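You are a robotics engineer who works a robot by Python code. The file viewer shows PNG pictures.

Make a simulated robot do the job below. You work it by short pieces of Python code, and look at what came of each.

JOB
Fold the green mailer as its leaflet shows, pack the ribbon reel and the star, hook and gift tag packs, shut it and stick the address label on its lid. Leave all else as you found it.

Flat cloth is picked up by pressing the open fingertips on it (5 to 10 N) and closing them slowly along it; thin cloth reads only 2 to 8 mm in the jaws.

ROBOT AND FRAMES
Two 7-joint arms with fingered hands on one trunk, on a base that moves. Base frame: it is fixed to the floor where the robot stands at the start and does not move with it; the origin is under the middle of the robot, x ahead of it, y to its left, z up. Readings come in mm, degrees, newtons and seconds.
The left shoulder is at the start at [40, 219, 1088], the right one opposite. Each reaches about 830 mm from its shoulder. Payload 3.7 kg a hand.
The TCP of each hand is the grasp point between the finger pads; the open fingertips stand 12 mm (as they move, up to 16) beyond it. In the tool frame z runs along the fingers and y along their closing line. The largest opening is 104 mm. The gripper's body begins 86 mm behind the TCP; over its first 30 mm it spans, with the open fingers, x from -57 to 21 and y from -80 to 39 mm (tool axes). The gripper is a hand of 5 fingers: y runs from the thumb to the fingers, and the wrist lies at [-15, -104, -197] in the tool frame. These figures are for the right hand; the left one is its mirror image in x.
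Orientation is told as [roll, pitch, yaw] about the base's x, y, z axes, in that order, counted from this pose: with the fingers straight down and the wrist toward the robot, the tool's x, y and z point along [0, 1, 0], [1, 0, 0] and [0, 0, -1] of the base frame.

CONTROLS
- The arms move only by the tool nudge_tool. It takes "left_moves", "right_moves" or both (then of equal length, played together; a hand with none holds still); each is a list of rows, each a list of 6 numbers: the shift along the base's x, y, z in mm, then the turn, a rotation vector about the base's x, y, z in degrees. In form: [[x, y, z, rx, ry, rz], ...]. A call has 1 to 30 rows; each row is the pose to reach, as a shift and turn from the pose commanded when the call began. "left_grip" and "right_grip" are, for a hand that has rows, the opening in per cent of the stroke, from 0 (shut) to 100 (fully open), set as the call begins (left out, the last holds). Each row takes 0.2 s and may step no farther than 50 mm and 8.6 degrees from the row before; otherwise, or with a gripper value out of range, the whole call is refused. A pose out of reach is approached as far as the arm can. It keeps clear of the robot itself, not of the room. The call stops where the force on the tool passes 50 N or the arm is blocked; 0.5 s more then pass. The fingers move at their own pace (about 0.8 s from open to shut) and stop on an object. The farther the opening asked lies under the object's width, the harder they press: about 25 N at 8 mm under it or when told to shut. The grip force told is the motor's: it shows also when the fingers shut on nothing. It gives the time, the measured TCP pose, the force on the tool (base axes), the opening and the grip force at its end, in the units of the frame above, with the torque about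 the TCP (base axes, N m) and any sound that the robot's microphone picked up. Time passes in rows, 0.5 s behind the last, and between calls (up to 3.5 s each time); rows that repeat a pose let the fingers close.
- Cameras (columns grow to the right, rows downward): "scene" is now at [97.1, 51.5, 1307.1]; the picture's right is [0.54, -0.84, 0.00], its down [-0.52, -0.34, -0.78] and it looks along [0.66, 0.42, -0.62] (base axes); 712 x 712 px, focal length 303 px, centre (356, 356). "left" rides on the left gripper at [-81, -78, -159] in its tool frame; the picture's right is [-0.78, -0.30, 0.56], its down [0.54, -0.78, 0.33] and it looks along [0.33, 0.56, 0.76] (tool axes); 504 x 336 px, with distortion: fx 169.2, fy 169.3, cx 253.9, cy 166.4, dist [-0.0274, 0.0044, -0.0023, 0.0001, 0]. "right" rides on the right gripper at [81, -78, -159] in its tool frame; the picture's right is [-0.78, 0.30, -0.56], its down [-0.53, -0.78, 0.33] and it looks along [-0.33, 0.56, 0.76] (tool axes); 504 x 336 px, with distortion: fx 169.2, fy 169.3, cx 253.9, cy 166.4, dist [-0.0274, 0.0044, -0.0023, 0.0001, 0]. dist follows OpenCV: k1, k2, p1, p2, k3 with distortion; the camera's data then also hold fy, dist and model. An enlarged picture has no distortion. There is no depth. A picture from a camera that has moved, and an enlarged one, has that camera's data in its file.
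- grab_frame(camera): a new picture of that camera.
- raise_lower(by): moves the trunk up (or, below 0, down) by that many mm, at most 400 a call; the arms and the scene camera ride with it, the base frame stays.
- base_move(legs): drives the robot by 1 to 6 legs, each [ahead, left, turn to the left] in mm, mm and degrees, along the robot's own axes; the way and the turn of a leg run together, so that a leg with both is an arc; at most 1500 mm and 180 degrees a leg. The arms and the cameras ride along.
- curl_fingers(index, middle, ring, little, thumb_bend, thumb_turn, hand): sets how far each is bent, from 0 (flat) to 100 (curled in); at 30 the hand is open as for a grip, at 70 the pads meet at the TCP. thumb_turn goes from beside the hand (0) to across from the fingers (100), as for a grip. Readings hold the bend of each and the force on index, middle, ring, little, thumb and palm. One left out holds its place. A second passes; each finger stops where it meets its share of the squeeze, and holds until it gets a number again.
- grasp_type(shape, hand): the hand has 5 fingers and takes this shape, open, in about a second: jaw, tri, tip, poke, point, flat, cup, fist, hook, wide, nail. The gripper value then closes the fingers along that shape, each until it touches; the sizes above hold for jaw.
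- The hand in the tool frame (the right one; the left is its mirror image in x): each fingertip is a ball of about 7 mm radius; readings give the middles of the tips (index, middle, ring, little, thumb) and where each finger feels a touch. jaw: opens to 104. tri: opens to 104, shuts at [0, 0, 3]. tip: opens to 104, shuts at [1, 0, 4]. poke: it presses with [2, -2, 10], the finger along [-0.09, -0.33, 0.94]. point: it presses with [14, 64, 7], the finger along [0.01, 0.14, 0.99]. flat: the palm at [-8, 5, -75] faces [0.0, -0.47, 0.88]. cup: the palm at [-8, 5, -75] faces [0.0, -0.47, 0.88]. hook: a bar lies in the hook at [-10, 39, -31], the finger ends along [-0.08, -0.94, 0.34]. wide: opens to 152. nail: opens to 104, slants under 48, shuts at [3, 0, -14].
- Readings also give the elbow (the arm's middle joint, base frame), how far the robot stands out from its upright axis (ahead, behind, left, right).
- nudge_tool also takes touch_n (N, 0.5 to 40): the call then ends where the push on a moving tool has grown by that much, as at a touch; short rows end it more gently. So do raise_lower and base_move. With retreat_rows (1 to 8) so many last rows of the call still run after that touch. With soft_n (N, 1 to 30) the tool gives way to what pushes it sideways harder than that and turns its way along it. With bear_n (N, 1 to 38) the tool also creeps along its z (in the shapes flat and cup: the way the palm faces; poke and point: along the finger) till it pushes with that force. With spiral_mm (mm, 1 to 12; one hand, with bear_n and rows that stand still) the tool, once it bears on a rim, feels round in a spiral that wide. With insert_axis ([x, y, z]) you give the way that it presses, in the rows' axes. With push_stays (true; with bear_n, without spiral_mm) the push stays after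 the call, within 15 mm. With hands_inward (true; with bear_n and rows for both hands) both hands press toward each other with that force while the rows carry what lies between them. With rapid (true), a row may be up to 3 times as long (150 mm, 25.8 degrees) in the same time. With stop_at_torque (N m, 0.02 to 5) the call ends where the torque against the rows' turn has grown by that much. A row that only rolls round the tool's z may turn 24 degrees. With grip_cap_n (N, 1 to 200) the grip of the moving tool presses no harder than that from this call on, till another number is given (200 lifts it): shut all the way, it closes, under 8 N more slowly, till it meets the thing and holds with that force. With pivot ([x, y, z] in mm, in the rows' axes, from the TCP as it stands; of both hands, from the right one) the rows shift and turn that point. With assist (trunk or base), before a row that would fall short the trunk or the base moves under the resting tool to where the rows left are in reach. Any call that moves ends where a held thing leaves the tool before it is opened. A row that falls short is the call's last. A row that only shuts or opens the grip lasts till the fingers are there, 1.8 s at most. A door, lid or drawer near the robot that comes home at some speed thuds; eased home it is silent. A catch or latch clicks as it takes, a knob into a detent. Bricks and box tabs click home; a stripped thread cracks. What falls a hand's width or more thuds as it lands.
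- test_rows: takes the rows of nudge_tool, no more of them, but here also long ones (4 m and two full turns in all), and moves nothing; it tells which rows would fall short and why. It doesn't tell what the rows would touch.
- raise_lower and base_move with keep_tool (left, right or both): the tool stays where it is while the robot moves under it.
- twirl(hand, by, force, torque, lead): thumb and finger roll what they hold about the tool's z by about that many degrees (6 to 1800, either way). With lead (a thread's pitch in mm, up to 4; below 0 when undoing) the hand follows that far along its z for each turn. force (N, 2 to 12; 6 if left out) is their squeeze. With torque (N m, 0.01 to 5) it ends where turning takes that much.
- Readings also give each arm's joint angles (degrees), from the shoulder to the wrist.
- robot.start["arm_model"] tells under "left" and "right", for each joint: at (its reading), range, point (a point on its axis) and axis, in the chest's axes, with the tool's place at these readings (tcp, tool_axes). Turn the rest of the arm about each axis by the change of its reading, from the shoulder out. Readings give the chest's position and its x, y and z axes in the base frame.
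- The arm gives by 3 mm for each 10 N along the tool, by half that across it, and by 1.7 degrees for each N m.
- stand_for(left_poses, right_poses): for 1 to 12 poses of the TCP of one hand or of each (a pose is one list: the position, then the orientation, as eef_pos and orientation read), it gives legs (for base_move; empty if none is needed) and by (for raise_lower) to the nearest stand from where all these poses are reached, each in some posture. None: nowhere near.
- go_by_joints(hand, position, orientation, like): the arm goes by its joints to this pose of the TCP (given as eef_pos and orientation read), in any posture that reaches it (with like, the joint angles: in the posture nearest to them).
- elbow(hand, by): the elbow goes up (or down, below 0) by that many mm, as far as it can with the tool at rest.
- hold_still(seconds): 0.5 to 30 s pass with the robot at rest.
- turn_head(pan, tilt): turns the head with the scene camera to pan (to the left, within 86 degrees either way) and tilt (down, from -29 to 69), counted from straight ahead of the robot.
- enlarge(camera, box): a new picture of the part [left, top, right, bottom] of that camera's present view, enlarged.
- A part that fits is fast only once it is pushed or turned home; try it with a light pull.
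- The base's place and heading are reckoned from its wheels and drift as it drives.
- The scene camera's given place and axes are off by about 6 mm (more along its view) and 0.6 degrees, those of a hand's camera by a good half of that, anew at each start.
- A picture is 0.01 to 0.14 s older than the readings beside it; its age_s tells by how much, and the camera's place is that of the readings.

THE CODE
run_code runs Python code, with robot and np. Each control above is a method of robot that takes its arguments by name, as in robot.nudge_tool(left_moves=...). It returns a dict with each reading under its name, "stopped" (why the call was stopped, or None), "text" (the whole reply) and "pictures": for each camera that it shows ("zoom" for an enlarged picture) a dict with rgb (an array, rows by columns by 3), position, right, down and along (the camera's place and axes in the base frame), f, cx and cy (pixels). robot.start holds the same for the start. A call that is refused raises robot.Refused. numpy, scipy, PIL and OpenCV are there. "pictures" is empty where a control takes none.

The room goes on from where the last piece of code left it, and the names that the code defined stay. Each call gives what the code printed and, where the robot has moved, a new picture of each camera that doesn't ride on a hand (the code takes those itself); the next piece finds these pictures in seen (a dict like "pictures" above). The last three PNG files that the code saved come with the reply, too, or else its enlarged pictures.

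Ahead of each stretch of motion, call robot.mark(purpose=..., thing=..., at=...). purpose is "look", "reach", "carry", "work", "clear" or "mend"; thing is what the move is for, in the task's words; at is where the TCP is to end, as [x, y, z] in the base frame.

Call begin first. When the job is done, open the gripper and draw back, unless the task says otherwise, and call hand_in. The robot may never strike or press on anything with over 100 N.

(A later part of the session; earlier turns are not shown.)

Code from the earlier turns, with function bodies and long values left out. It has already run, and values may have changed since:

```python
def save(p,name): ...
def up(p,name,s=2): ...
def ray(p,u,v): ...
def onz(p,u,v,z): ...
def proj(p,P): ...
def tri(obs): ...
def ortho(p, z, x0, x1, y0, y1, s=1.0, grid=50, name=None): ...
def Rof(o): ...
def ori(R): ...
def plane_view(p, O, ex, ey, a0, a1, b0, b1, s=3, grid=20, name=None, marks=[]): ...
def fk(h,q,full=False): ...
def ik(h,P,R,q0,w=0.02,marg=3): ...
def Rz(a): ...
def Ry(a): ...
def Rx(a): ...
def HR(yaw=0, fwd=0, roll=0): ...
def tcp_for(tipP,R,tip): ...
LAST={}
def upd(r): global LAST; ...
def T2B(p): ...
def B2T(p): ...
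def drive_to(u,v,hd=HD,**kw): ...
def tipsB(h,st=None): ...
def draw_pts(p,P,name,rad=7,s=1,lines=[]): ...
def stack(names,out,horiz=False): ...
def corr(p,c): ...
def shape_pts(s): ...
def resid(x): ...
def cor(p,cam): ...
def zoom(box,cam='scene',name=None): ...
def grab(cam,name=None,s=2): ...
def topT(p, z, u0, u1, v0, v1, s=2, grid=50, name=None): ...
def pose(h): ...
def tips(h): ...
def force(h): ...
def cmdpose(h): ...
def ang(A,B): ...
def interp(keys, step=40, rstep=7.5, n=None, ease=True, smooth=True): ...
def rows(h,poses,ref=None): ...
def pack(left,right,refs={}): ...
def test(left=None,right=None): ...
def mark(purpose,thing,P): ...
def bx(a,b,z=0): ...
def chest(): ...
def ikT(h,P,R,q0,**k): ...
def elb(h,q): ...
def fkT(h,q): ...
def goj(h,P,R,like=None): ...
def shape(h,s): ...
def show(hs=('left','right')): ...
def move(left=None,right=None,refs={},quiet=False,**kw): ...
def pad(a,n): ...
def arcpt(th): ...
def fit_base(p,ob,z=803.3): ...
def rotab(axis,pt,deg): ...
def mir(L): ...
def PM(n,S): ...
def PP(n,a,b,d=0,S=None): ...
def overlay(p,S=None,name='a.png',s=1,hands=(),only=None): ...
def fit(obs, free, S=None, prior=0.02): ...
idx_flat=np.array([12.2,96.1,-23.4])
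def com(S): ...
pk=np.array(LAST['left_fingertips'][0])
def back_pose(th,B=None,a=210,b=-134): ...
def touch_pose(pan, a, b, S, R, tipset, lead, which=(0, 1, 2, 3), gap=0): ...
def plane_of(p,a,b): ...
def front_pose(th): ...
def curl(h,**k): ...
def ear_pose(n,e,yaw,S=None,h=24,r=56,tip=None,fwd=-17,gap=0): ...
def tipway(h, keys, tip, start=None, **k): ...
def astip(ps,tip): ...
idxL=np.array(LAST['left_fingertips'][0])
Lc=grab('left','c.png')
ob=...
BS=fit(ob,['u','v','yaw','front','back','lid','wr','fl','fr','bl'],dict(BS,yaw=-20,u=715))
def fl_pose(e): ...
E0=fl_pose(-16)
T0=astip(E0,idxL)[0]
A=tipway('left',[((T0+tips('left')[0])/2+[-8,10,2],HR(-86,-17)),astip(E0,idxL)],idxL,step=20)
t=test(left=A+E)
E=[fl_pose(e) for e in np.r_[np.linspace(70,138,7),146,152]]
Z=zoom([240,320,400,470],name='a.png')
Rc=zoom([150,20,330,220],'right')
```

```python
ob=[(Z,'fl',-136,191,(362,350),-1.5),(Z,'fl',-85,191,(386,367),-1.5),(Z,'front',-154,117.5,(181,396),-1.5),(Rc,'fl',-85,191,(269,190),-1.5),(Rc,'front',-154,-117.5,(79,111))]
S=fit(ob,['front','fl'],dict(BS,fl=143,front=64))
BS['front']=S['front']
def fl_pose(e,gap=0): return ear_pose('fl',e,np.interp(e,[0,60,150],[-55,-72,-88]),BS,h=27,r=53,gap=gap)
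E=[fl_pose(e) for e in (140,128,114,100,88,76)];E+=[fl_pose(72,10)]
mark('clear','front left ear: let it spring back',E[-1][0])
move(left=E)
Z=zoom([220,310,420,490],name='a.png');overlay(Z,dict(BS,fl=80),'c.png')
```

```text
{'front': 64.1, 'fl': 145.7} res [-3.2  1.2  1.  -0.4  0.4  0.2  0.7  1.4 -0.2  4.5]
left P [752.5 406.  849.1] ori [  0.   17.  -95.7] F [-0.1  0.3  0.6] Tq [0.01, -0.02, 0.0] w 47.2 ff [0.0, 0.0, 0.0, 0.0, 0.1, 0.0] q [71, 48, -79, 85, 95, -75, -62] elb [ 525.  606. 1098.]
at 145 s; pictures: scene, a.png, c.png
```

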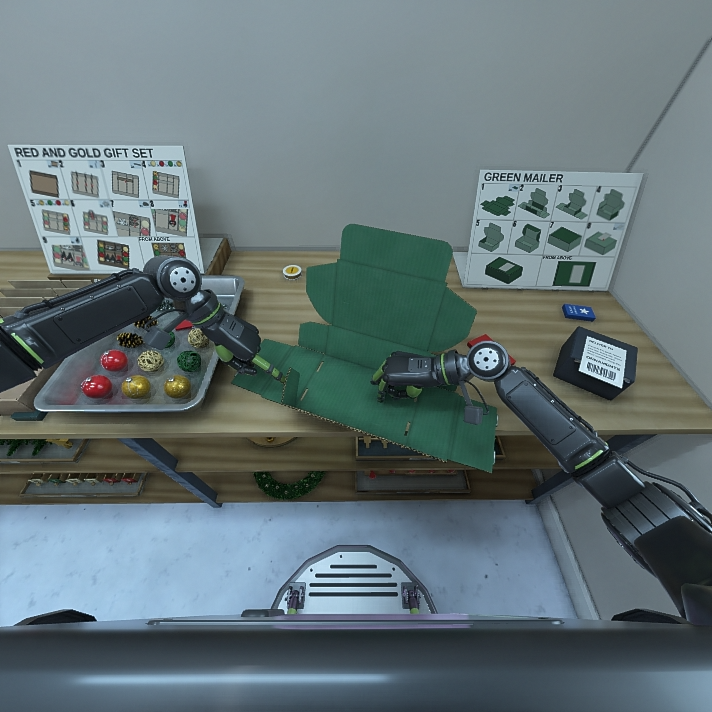

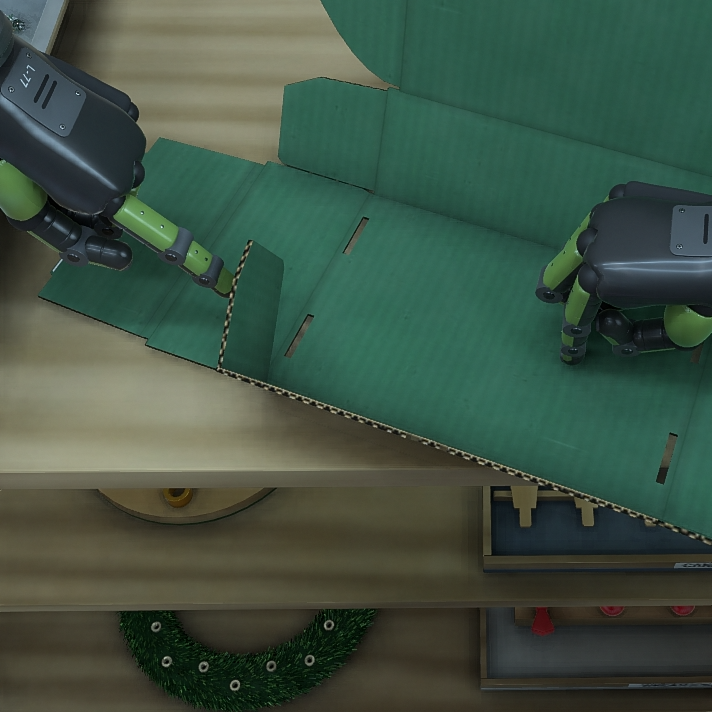

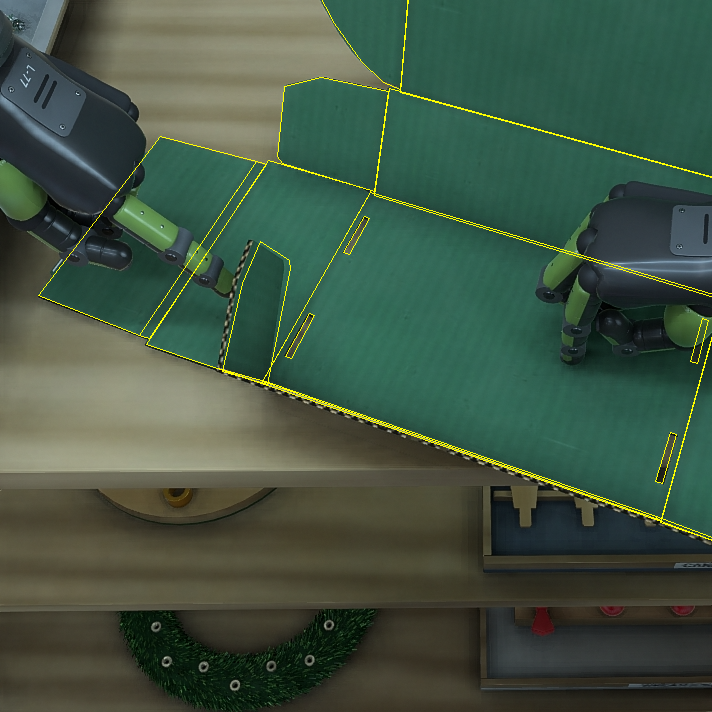

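```python
BS['fl']=77
mark('reach','back left ear of the mailer',[880,300,840])
r=upd(robot.base_move(legs=[[55,0,0]],keep_tool='right'));print(r['stopped'],r['t'],B2T(list(r['robot x, y, heading'][:2])+[0]),r['robot x, y, heading'][2]);show();print(r.get('right_still pressing with'),tips('right')[0])
Z=zoom([170,230,560,560],name='a.png');overlay(Z,BS,'c.png')
```

```text
None 147.0 [322.6 167.9   0. ] 34.7
left P [807.1 406.5 847.8] ori [  0.2  17.  -95.1] F [-0.1  0.9  0.2] Tq [-0.01, -0.01, 0.0] w 46.2 ff [0.0, 0.0, 0.1, 0.1, 0.0, 0.0] q [71, 48, -79, 85, 95, -75, -61] elb [ 581.  606. 1097.]
right P [706.6 104.6 812.1] ori [ -0.2 -23.8  79.7] F [-1.5  2.8 25.8] Tq [0.05, 0.16, 0.0] w 0.0 ff [25.5, 0.0, 0.1, 0.0, 0.0, 0.0] q [19, 38, -37, 106, 87, -54, -54] elb [ 451. -243.  931.]
24 [703.1 102.4 809.5]
at 147 s; pictures: scene, a.png, c.png
```

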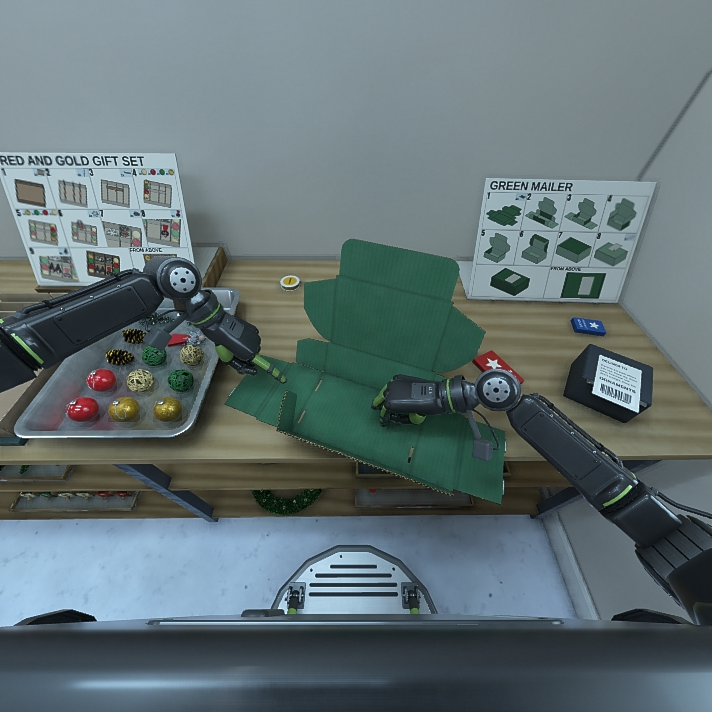

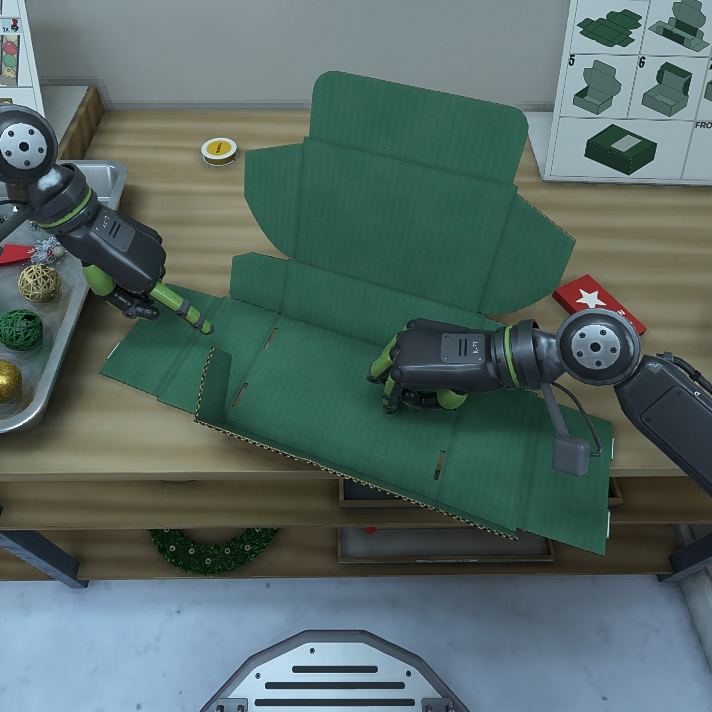

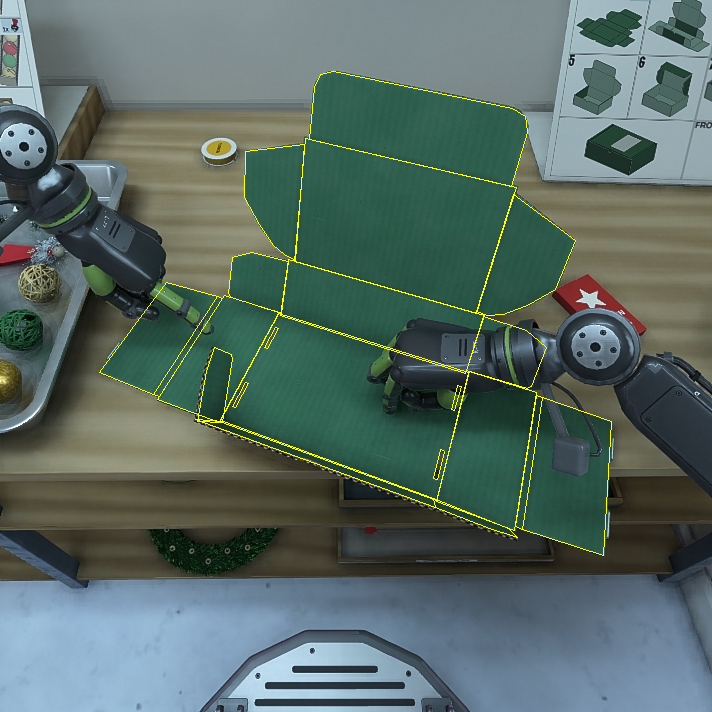

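```python
idxL=np.array([-9,97.5,-26.])
def bl_pose(e,gap=0,back=None): return ear_pose('bl',e,np.interp(e,[-20,30,90,150],[-92,-90,-84,-78]),dict(BS,back=back or np.interp(e,[0,60,100,150],[62,64,63,57])),h=28,r=54,gap=gap)
E0=bl_pose(-20);R=E0[1];print(astip(E0,idxL)[0])
A=tipway('left',[(PP('base',62,212,36),HR(-84+BS['yaw'],-17)),(PP('base',112,210,24),R),astip(E0,idxL)],idxL,step=25)
E=[bl_pose(e) for e in np.r_[-10,np.linspace(1,140,13),148,155]]
print(len(A),len(E));t=test(left=A+E)
if 'every row' in t['text'] and LAST['right_finger forces'][0]>18:
    mark('reach','back left ear of the mailer',E0[0])
    move(left=A)
    mark('work','back left ear of the mailer: fold it in',E[-1][0])
    move(left=E);show(['right']);print(LAST.get('left_touch'))
    Z=zoom([240,280,420,450],name='a.png');overlay(Z,dict(BS,bl=150,back=57),'c.png');Rc=zoom([200,20,380,220],'right');up(Rc,'b.png')
```

```text
[887.4 260.1 814.3]
9 16
TEST: left hand would fall short: row 6, 7, 8, 9 (row 6: the arm is stretched; short by 19.0 mm and 2.0 degrees; another posture of the arm reaches the last pose; with assist the robot looks for a place from which the rows are in reach)
left fingertips at the last pose, as now bent (base frame): [[546.0, 623.0, 843.0], [520.0, 723.0, 894.0], [533.0, 730.0, 898.0], [549.0, 737.0, 904.0], [521.0, 673.0, 869.0]]
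at 147 s; pictures: scene
```

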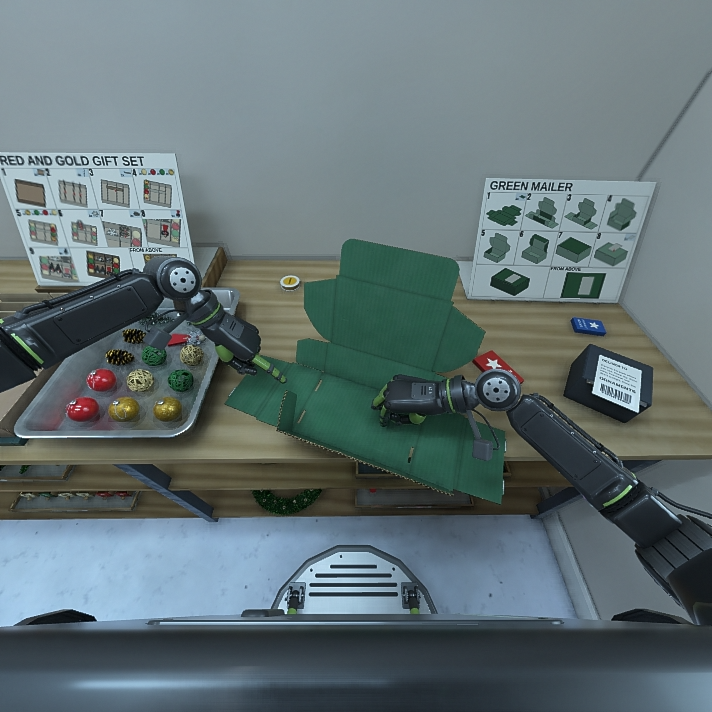

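```python
def bl_pose(e,gap=0,back=None): return ear_pose('bl',e,np.interp(e,[-20,0,35,90,150],[-77,-80,-87,-84,-78]),dict(BS,back=back or np.interp(e,[0,60,100,150],[62,64,63,57])),h=28,r=55,gap=gap)
E0=bl_pose(-21);R=E0[1];print(astip(E0,idxL)[0],np.linalg.inv(PM('base',BS))@np.r_[astip(E0,idxL)[0],1])
A=tipway('left',[(PP('base',62,208,33),HR(-74+BS['yaw'],-17)),(PP('base',114,203,16),HR(-72+BS['yaw'],-17)),astip(E0,idxL)],idxL,step=25)
E=[bl_pose(e) for e in np.r_[-10,np.linspace(1,140,13),148,155]]
print(len(A),len(E));t=test(left=A+E)
if 'every row' in t['text'] and LAST['right_finger forces'][0]>18:
    mark('reach','back left ear of the mailer',E0[0])
    move(left=A)
    mark('work','back left ear of the mailer: fold it in',E[-1][0])
    move(left=E);show(['right']);print(LAST.get('left_touch'))
    Z=zoom([240,280,420,450],name='a.png');overlay(Z,dict(BS,bl=150,back=57),'c.png');Rc=zoom([200,20,380,220],'right');up(Rc,'b.png')
```

```text
[888.6 260.2 813.8] [114.6 166.   10.5   1. ]
8 16
TEST: every row is in reach
left fingertips at the last pose, as now bent (base frame): [[546.0, 622.0, 843.0], [520.0, 722.0, 894.0], [533.0, 729.0, 898.0], [549.0, 736.0, 904.0], [520.0, 672.0, 870.0]]
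left P [911.7 356.9 818.8] ori [ -0.2  16.9 -98.3] F [-0.  -1.2 -0.4] Tq [0.04, -0.01, 0.04] w 45.6 ff [0.4, 0.0, 0.0, 0.0, 0.1, 0.0] q [73, 21, -77, 42, 94, -79, -81] elb [ 654.  480. 1078.]
left P [834.9 286.7 845.2] ori [ -0.1  16.9 -99.4] F [ 0.1  0.5 -0.5] Tq [-0.03, 0.03, -0.05] w 49.3 ff [0.5, 0.2, 0.0, 0.0, 0.0, 0.0] q [72, 30, -80, 75, 91, -76, -56] elb [ 640.  519. 1084.]
right P [706.6 104.5 812.1] ori [ -0.2 -23.8  79.7] F [-0.1  3.1 23.8] Tq [0.08, 0.16, -0.02] w 0.0 ff [24.0, 0.1, 0.0, 0.0, 0.0, 0.0] q [19, 38, -37, 106, 87, -54, -54] elb [ 452. -241.  930.]
[[0.6, 106.7, -30.1], None, None, None, None]
at 154 s; pictures: scene, a.png, c.png, b.png
```

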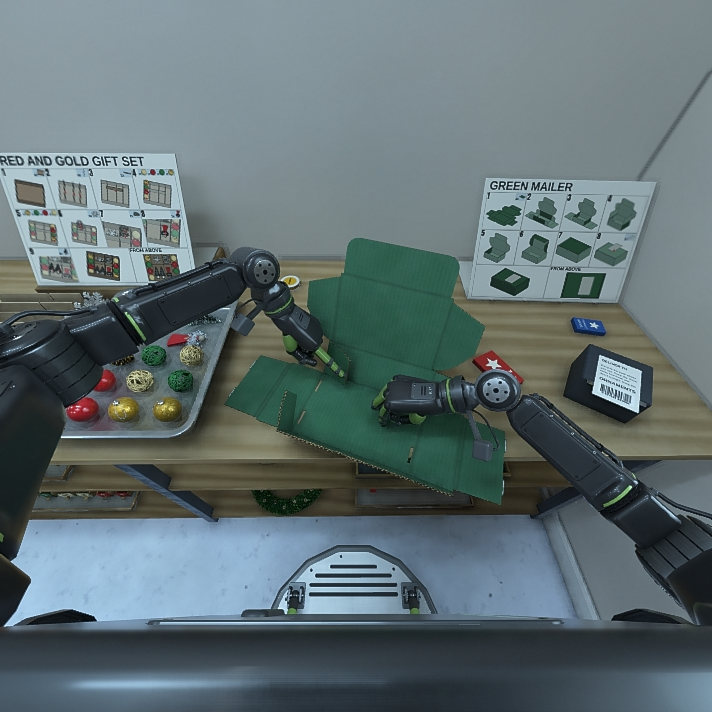

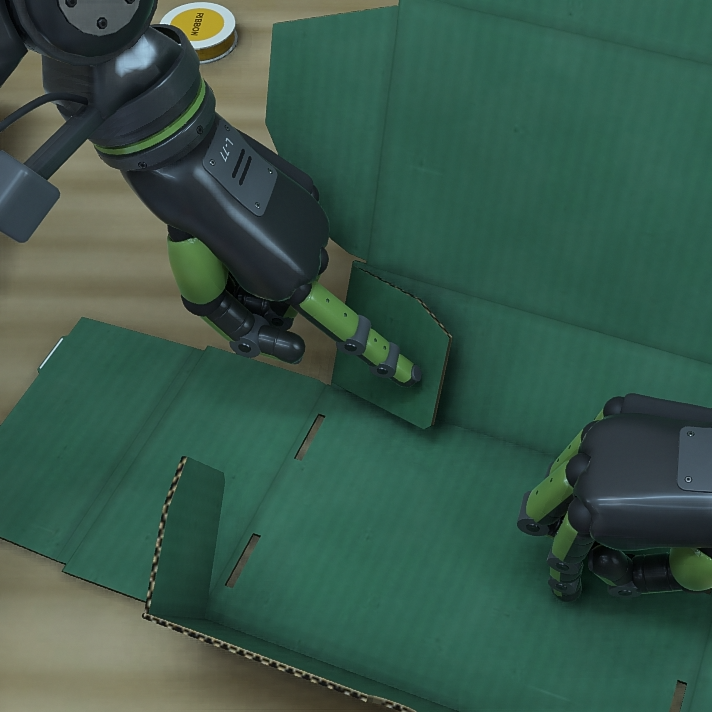

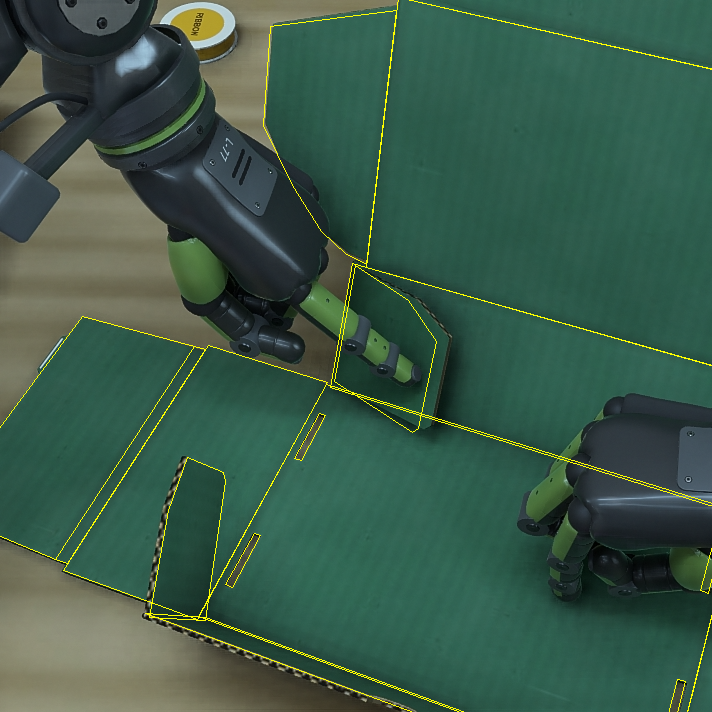

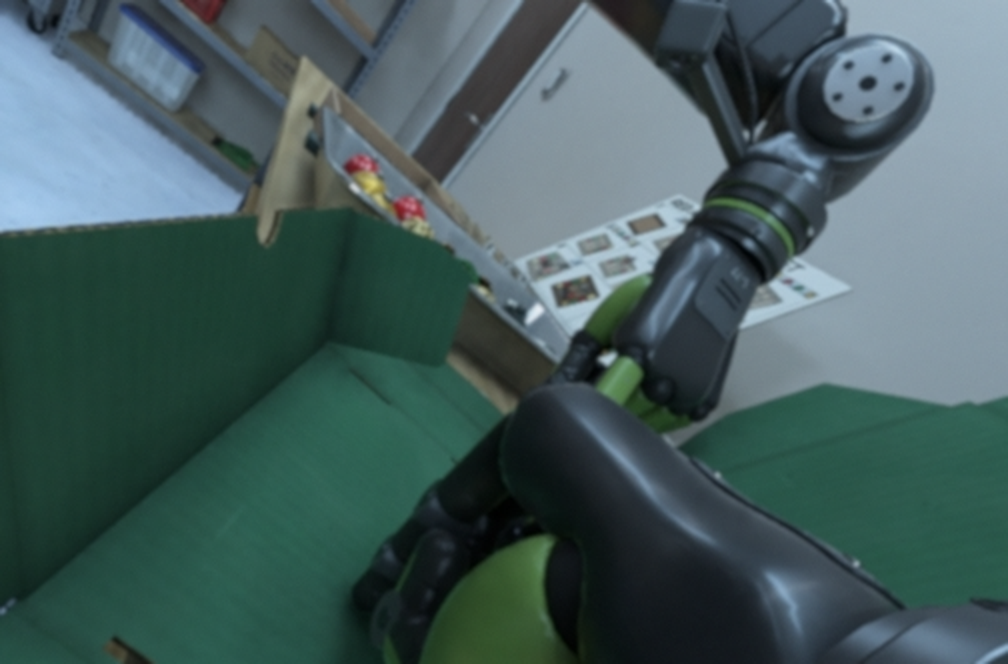

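```python
ob=[(Z,'bl',136,191,(451,336),-1.5),(Z,'bl',83,189,(431,428),-3),(Z,'back',154,117.5,(354,262),-1.5)]
S=fit(ob,['back','bl'],dict(BS,bl=155,back=57));BS['back']=S['back']
E=[bl_pose(e,back=57) for e in (145,132,118,104,92,82)]
Rs=HR(BS['yaw'],0,-45)
E2=tipway('left',[(PP('base',45,175,50),HR(-80+BS['yaw'],-17)),(PP('base',50,190,85),HR(-70+BS['yaw'],-12,-8))],idxL,start=E[-1],step=25)
t=test(left=E+E2)
mark('clear','back left ear: let it spring back',E2[-1][0])
move(left=E+E2)
curl('left',index=0,middle=0,ring=0,little=0,thumb_bend=0,thumb_turn=100)
r=upd(robot.hold_still(seconds=0.8));print(LAST['left_fingertips'],LAST['left_bend'],LAST['left_gripper_width'])
Z=zoom([170,230,450,490],name='a.png');overlay(Z,dict(BS,bl=90),'c.png',hands=['left'])
```

```text
{'back': 56.8, 'bl': 161.6} res [ 1.7  1.7 -1.8 -1.6  0.2  0.4]
TEST: every row is in reach
left fingertips at the last pose, as now bent (base frame): [[496.0, 725.0, 896.0], [461.0, 835.0, 927.0], [474.0, 845.0, 930.0], [488.0, 855.0, 933.0], [468.0, 783.0, 910.0]]
left P [847.5 407.5 882.8] ori [ -7.9  12.  -92.8] F [0.5 0.  0.1] Tq [0.04, -0.0, -0.01] w 46.0 ff [0.0, 0.1, 0.1, 0.1, 0.0, 0.1] q [74, 39, -75, 63, 103, -87, -67] elb [ 615.  566. 1103.]
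None [0.0, 75.0, 76.0, 78.0, 31.0, 95.0] [[-10.8, 96.2, -24.5], [9.4, 5.6, -13.0], [27.1, 3.3, -18.7], [39.4, -1.2, -30.4], [-4.6, -58.9, 2.7]] [0.0, 0.1, 0.1, 0.1, 0.0, 0.1]
[[-10.8, 96.2, -24.5], [10.5, 36.3, -0.2], [27.1, 31.8, -6.0], [58.2, 20.9, -21.7], [-1.8, -77.7, -6.2]] [0.0, 49.0, 53.0, 58.0, 5.0, 95.0] 159.1
at 159 s; pictures: scene, a.png, c.png
```

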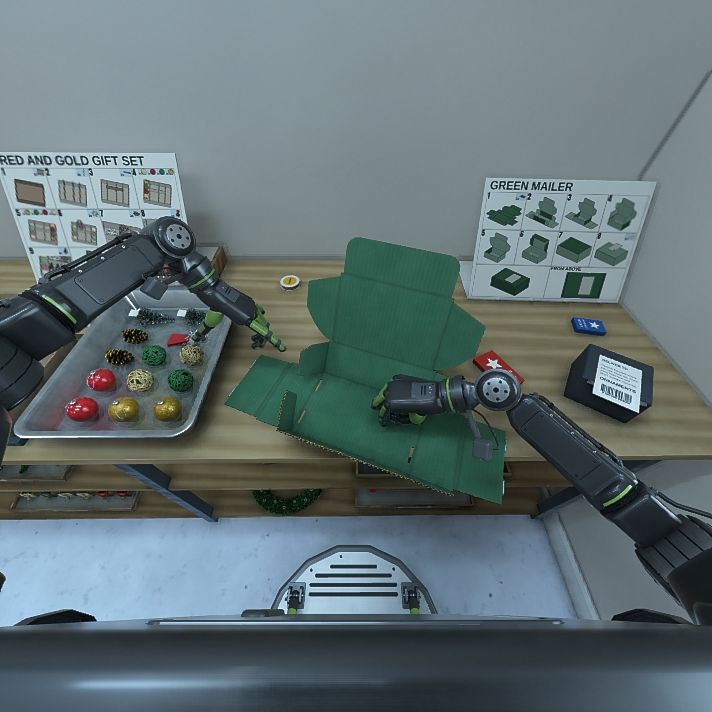

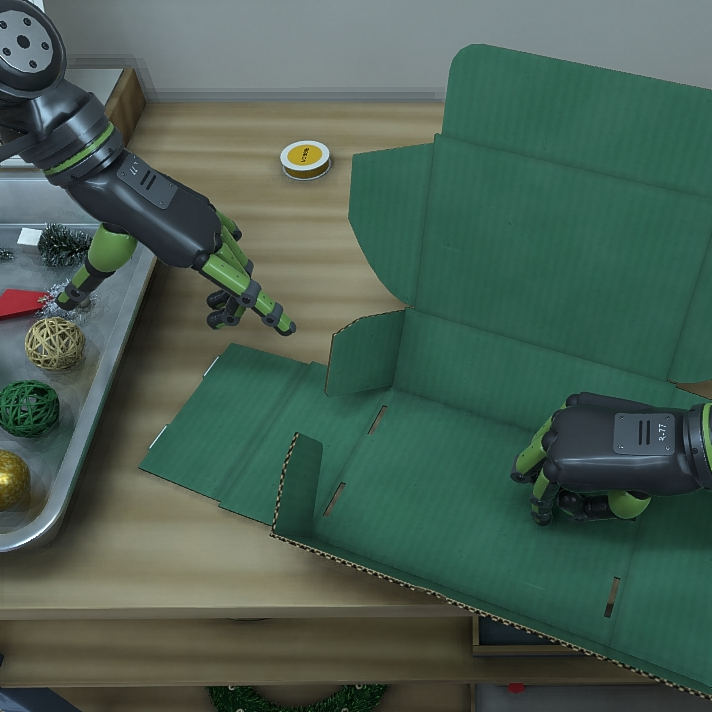

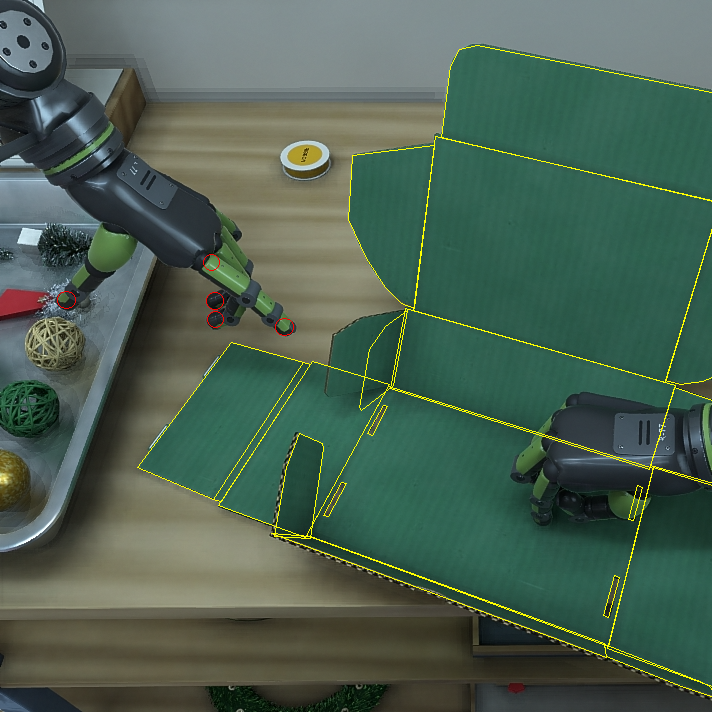

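```python
ob=[(Z,'bl',136,191,(332,336),-1.5),(Z,'bl',85,191,(326,392),-1.5),(Z,'back',154,117.5,(405,309),-1.5),(Z,'fl',-136,191,(296,433),-1.5),(Z,'front',-154,117.5,(272,536),-1.5)]
BS=fit(ob,['back','bl','front','fl'],dict(BS,bl=65))
print(LAST['left_fingertips'])
P0,R0_=pose('right')
Ra=interp([(P0,R0_),(P0+[0,-4,30],R0_),(P0+[-10,-45,105],HR(78,15))],step=35)
P0,R0_=pose('left')
La=interp([(P0,R0_),(P0+[-10,-40,45],HR(-98,0,-3))],n=len(Ra))
t=test(left=La,right=Ra)
mark('clear','base of the mailer',Ra[-1][0])
move(left=La,right=Ra)
mark('reach','front right ear of the mailer',[560,30,830])
r=upd(robot.base_move(legs=[[-70,0,0]]));print(r['stopped'],B2T(list(r['robot x, y, heading'][:2])+[0]),r['robot x, y, heading'][2])
shape('left','poke');curl('right',index=0,middle=92,ring=92,little=92,thumb_bend=100,thumb_turn=95);show()
Z=zoom([190,210,550,510],name='a.png');overlay(Z,BS,'c.png')
```

```text
{'back': 57.6, 'bl': 61.9, 'front': 64.2, 'fl': 76.3} res [ 0.8 -0.2 -1.4  0.9  0.5 -0.8 -0.   0.  -0.8 -0.3]
[[-10.8, 96.2, -24.5], [10.5, 36.3, -0.2], [27.1, 31.8, -6.0], [58.2, 20.9, -21.7], [-1.8, -77.7, -6.2]]
TEST: every row is in reach
left fingertips at the last pose, as now bent (base frame): [[503.0, 696.0, 953.0], [493.0, 757.0, 927.0], [506.0, 769.0, 932.0], [530.0, 794.0, 947.0], [429.0, 852.0, 934.0]]
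right fingertips at the last pose, as now bent (base frame): [[532.0, 446.0, 908.0], [547.0, 441.0, 955.0], [564.0, 442.0, 962.0], [577.0, 444.0, 968.0], [533.0, 437.0, 949.0]]
left P [836.5 368.3 928.2] ori [ -3.2   0.3 -97.4] F [0.7 0.8 0.2] Tq [0.03, 0.0, 0.01] w 159.2 ff [0.0, 0.0, 0.0, 0.0, 0.0, 0.1] q [74, 42, -70, 71, 112, -85, -70] elb [ 604.  580. 1106.]
right P [698.   56.6 909.9] ori [  0.1 -14.   77.7] F [ 0.2  0.4 -0.3] Tq [-0.05, 0.02, 0.01] w 0.0 ff [0.1, 0.1, 0.1, 0.0, 0.0, 0.0] q [30, 48, -33, 121, 86, -66, -31] elb [ 479. -285.  985.]
None [244.6 162.3   0. ] 34.6
None [49.0, 90.0, 93.0, 92.0, 0.0, 100.0] [[1.8, 26.5, 7.0], [9.0, -2.7, -42.3], [25.5, -7.3, -51.8], [37.4, -8.8, -54.9], [-13.9, 23.7, -12.9]]
None [28.0, 92.0, 92.0, 92.0, 100.0, 91.0] [[7.6, 63.5, 0.9], [-8.6, -12.6, -43.3], [-24.0, -15.8, -47.7], [-34.4, -14.9, -54.2], [13.3, 34.6, -32.9]] [0.1, 0.0, 0.0, 0.0, 0.0, 0.1]
left P [767.  367.6 927.9] ori [ -3.2   0.2 -97.4] F [-0.1  0.1  0.3] Tq [0.02, -0.02, 0.01] w 0.2 ff [0.0, 0.0, 0.0, 0.0, 0.0, 0.0] q [74, 42, -70, 71, 112, -85, -70] elb [ 531.  583. 1109.]
right P [627.9  58.4 909. ] ori [  0.1 -14.   77.8] F [0.  0.  0.4] Tq [-0.03, 0.02, -0.02] w 29.7 ff [0.1, 0.0, 0.0, 0.0, 0.0, 0.1] q [30, 48, -33, 121, 86, -66, -31] elb [ 411. -285.  982.]
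at 165 s; pictures: scene, a.png, c.png
```

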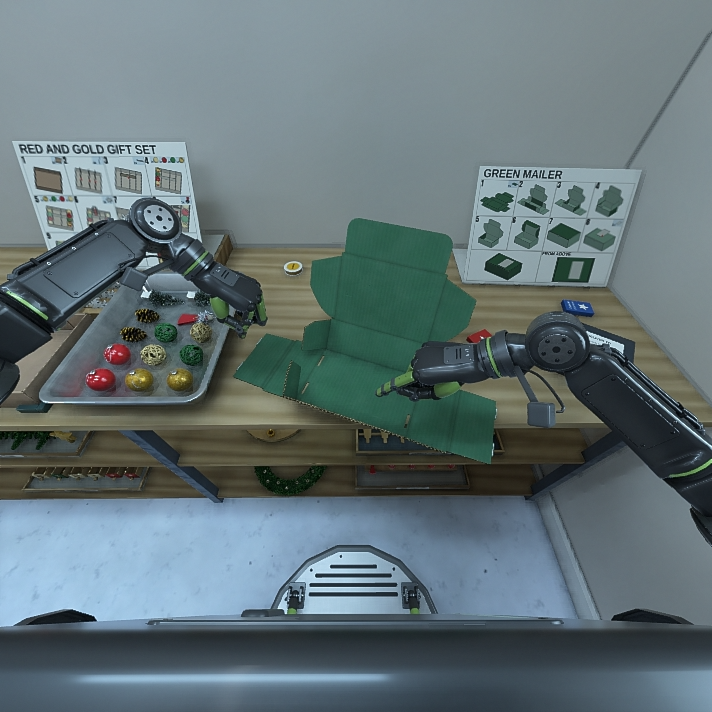

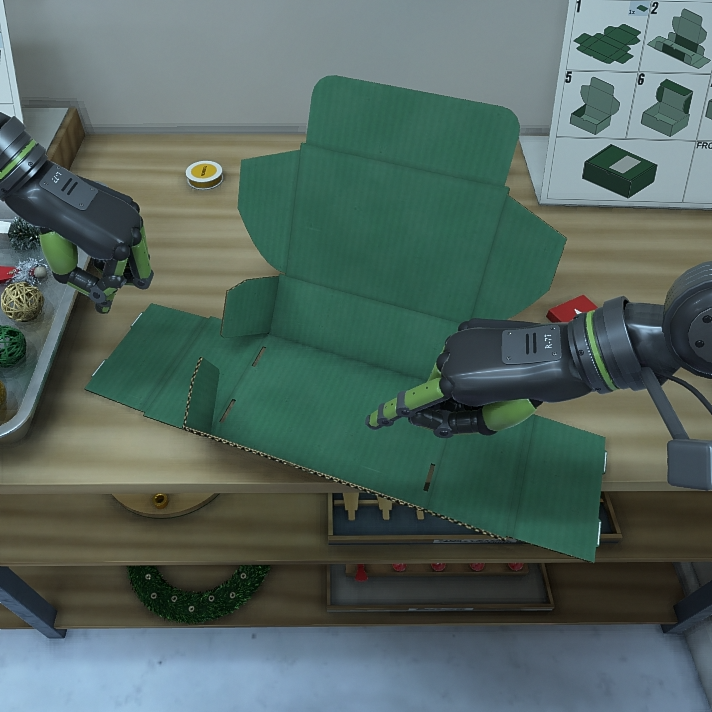

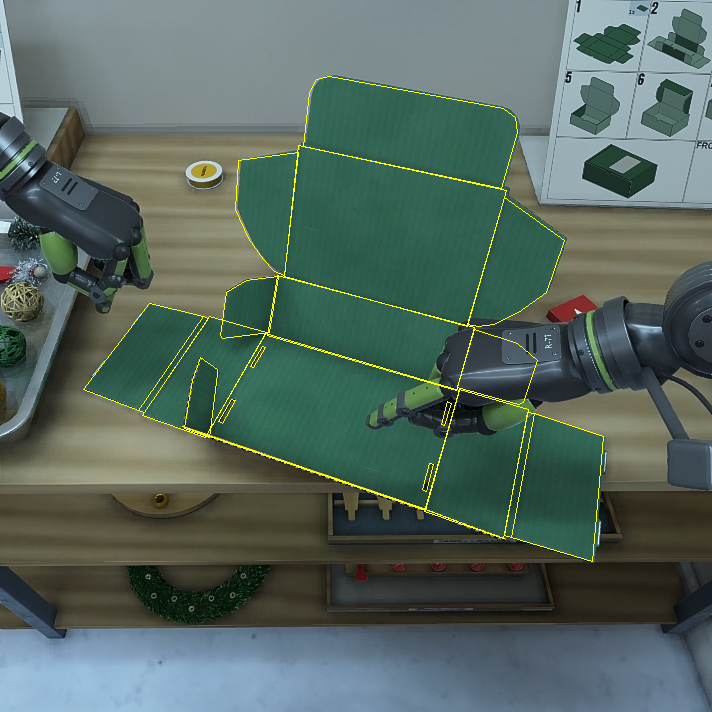

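```python
BS['v']-=1.5
Rh=HR(-82+BS['yaw'],20);tgt=PP('base',5,8)
P0,R0_=pose('left')
kl=[(P0,R0_),(tcp_for(tgt+[15,70,115],Rh,pk),HR(-100,12)),(tcp_for(tgt+[0,10,45],Rh,pk),Rh)]
pk=np.array([-1.6,0.1,2.8])
def fr_pose(e,gap=0,front=None): return ear_pose('fr',e,np.interp(e,[-20,0,60,160],[68,68,78,90]),dict(BS,front=front or np.interp(e,[0,60,100,150],[64,67,66,60])),h=28,r=54,gap=gap,fwd=np.interp(e,[-20,30],[-8,-14]))
E0=fr_pose(-16);print(astip(E0,idx_flat)[0])
Ra=tipway('right',[(PP('base',-100,-130,105),HR(62,2)),(PP('base',-135,-165,55),HR(52,-5)),astip(E0,idx_flat)],idx_flat,step=30)
La=interp(kl,n=len(Ra))
E=[fr_pose(e) for e in np.r_[-8,np.linspace(3,140,13),148,155]]
print(len(Ra));t=test(left=La,right=Ra+E)
if 'every row' in t['text']:
    mark('reach','front right ear, and the base to hold it',E0[0])
    move(left=La,right=Ra);print(LAST['left_fingertips'],LAST['left_bend'],LAST['right_fingertips'])
    Z=zoom([250,280,550,520]);overlay(Z,hands=['left','right'])
```

```text
[558.9  28.9 817.1]
10
TEST: right hand would fall short: row 7, 8 (row 7: joint 4 at its end (1 is at the shoulder); short by 32.0 mm and 5.0 degrees; another posture of the arm reaches the last pose; with assist the robot looks for a place from which the rows are in reach)
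left fingertips at the last pose, as now bent (base frame): [[494.0, 563.0, 848.0], [502.0, 577.0, 893.0], [514.0, 589.0, 900.0], [524.0, 597.0, 906.0], [487.0, 550.0, 902.0]]
right fingertips at the last pose, as now bent (base frame): [[470.0, 415.0, 826.0], [502.0, 358.0, 887.0], [517.0, 360.0, 893.0], [527.0, 365.0, 898.0], [470.0, 396.0, 866.0]]
at 165 s; pictures: scene
```

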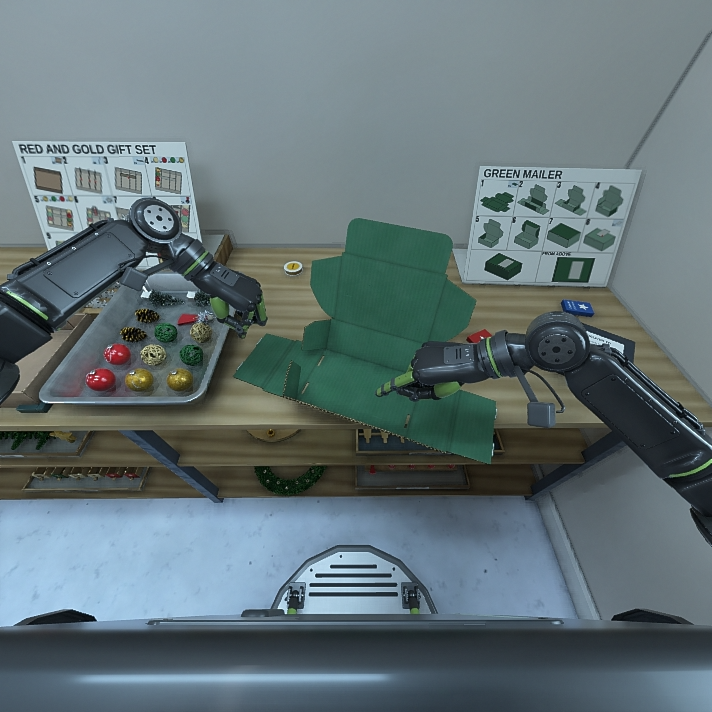

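```python
Ra=tipway('right',[(PP('base',-75,-170,100),HR(68,8)),(PP('base',-112,-208,55),HR(62,6)),(PP('base',-120,-190,20),HR(53,-2)),astip(E0,idx_flat)],idx_flat,step=30)
La=interp(kl,n=len(Ra))
print(len(Ra));t=test(left=La,right=Ra+E)
if 'every row' in t['text']:
    mark('reach','front right ear, and the base to hold it',E0[0])
    move(left=La,right=Ra);print(LAST['left_fingertips'],LAST['left_bend'],LAST['right_fingertips'])
    Z=zoom([250,280,550,520]);overlay(Z,hands=['left','right'])
```

```text
13
TEST: every row is in reach
left fingertips at the last pose, as now bent (base frame): [[494.0, 563.0, 848.0], [502.0, 577.0, 893.0], [514.0, 589.0, 900.0], [524.0, 597.0, 906.0], [487.0, 550.0, 902.0]]
right fingertips at the last pose, as now bent (base frame): [[470.0, 415.0, 826.0], [502.0, 358.0, 887.0], [517.0, 360.0, 893.0], [527.0, 365.0, 898.0], [470.0, 396.0, 866.0]]
left P [732.4 160.2 851.5] ori [   0.2  -20.  -103. ] F [-0.3  0.4  0.4] Tq [0.01, 0.01, -0.02] w 0.2 ff [0.0, 0.0, 0.1, 0.0, 0.1, 0.1] q [59, 25, -67, 71, 115, -65, -75] elb [ 554.  497. 1022.]
right P [498.7 -51.9 808.4] ori [ 0.2  8.2 47.1] F [0.5 0.5 0.1] Tq [0.02, -0.03, -0.03] w 45.3 ff [0.0, 0.1, 0.1, 0.0, 0.0, 0.0] q [-60, 144, -2, 143, 157, 34, -61] elb [ 516. -240. 1280.]
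[[-3.5, -10.7, -0.6], [9.2, -3.8, -47.4], [25.3, -7.2, -54.3], [36.9, -9.3, -61.8], [-15.4, 18.3, -47.3]] [74.0, 93.0, 95.0, 96.0, 100.0, 88.0] [[11.7, 95.7, -24.6], [-8.6, -12.6, -43.3], [-24.0, -15.8, -47.7], [-34.4, -14.9, -54.2], [13.0, 36.2, -33.9]]
at 169 s; pictures: scene, a.png
```

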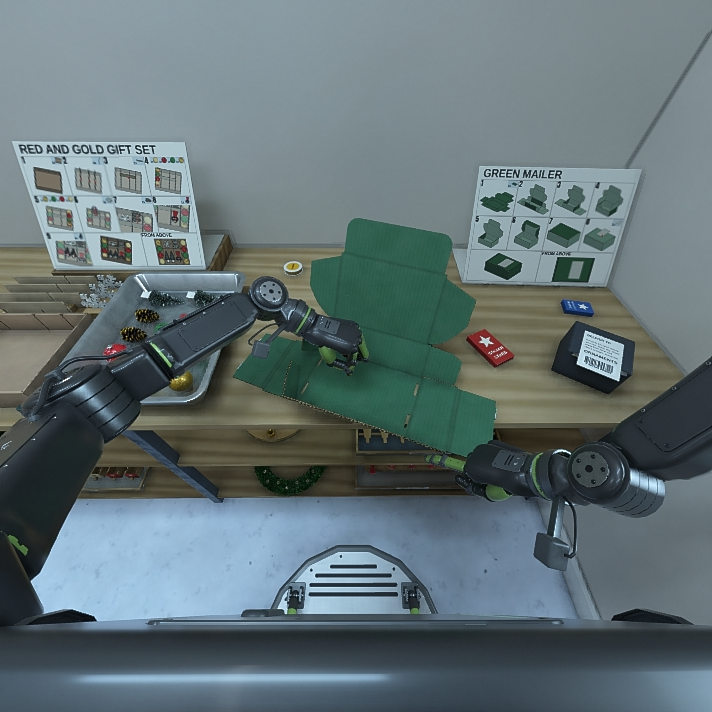

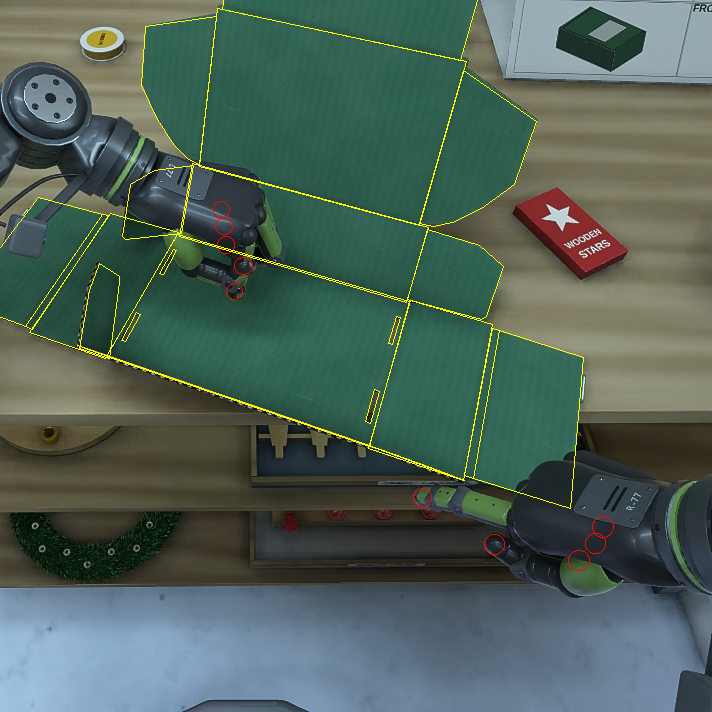

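```python
pk=np.array(LAST['left_fingertips'][0]);Rh=HR(-82+BS['yaw'],24)
mark('work','base of the mailer: hold it down',tgt)
move(left=interp([pose('left'),(tcp_for(tgt+[0,0,8],Rh,pk),Rh)],step=14))
P,R=pose('left');move(left=[(P-[0,0,3],R)]*6,refs={'left':(P,R)},bear_n=20,push_stays=True);print(tips('left')[0],LAST['left_fingertips'][0])
idxR=np.array(LAST['right_fingertips'][0])
def br_pose(e,gap=0,back=None): return ear_pose('br',e,np.interp(e,[-20,0,35,90,150],[92,92,90,84,78]),dict(BS,back=back or np.interp(e,[0,60,100,150],[58,61,60,55])),h=28,r=55,gap=gap)
t=test(right=E+[fr_pose(80,front=60),br_pose(0)])
```

```text
left P [729.7 140.  814. ] ori [   0.1  -24.  -103.5] F [ 0.6 -0.2  0.4] Tq [0.05, -0.01, 0.01] w 0.2 ff [0.0, 0.0, 0.0, 0.1, 0.0, 0.0] q [54, 20, -65, 64, 117, -65, -83] elb [545. 476. 994.]
left P [729.8 142.  813.1] ori [  -0.   -24.3 -103.5] F [-4.   7.3 20.2] Tq [0.15, 0.15, -0.01] w 0.2 ff [20.5, 0.0, 0.0, 0.1, 0.0, 0.0] q [54, 20, -65, 62, 117, -66, -84] elb [544. 469. 993.]
[727.9 151.5 809.9] [-4.0, -9.3, -0.7]
TEST: right hand would fall short: row 4, 5, 6, 7, 8, 9, 10, 11, 12, 13, 14, 15, 16, 17 (row 4: joint 2, 5 at its end (1 is at the shoulder); short by 8.0 mm and 1.0 degrees; another posture of the arm reaches the last pose; with assist the robot looks for a place from which the rows are in reach)
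right fingertips at the last pose, as now bent (base frame): [[645.0, 398.0, 821.0], [693.0, 309.0, 871.0], [707.0, 312.0, 877.0], [717.0, 317.0, 882.0], [659.0, 345.0, 848.0]]
at 172 s; pictures: scene
```

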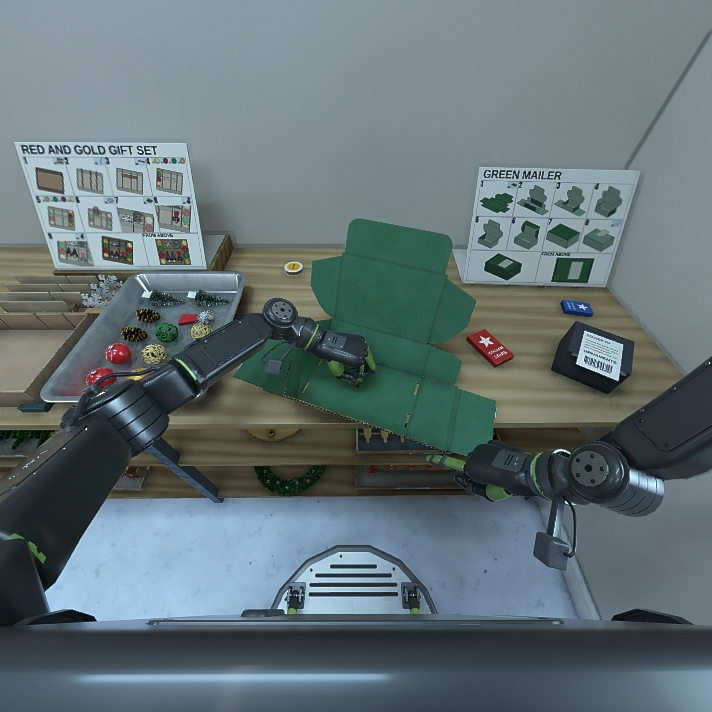

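```python
mark('reach','front right ear of the mailer',pose('right')[0])
r=upd(robot.elbow(hand='right',by=-200));print(r['stopped'],r['t']);show()
t=test(right=E+[fr_pose(80,front=60),br_pose(0)])
```

```text
None 172.6
left P [731.6 142.2 811.6] ori [   0.1  -24.4 -103.5] F [-2.7  7.2 19.5] Tq [0.06, 0.13, -0.08] w 0.2 ff [18.9, 0.0, 0.1, 0.0, 0.0, 0.0] q [54, 20, -65, 62, 117, -66, -84] elb [547. 472. 993.]
right P [497.6 -51.4 809.7] ori [ 0.1  8.2 47.1] F [-0.6  0.5  0. ] Tq [-0.03, -0.02, -0.01] w 45.3 ff [0.0, 0.0, 0.0, 0.1, 0.0, 0.0] q [-60, 140, 0, 143, 162, 33, -68] elb [ 506. -261. 1272.]
TEST: right hand would fall short: row 4, 5, 6, 7, 8, 9, 10, 11, 12, 13, 14, 15, 16, 17 (row 4: joint 2, 5 at its end (1 is at the shoulder); short by 8.0 mm and 1.0 degrees; another posture of the arm reaches the last pose; with assist the robot looks for a place from which the rows are in reach)
right fingertips at the last pose, as now bent (base frame): [[644.0, 397.0, 821.0], [692.0, 308.0, 871.0], [707.0, 311.0, 877.0], [717.0, 317.0, 882.0], [659.0, 345.0, 848.0]]
at 173 s; pictures: scene
```

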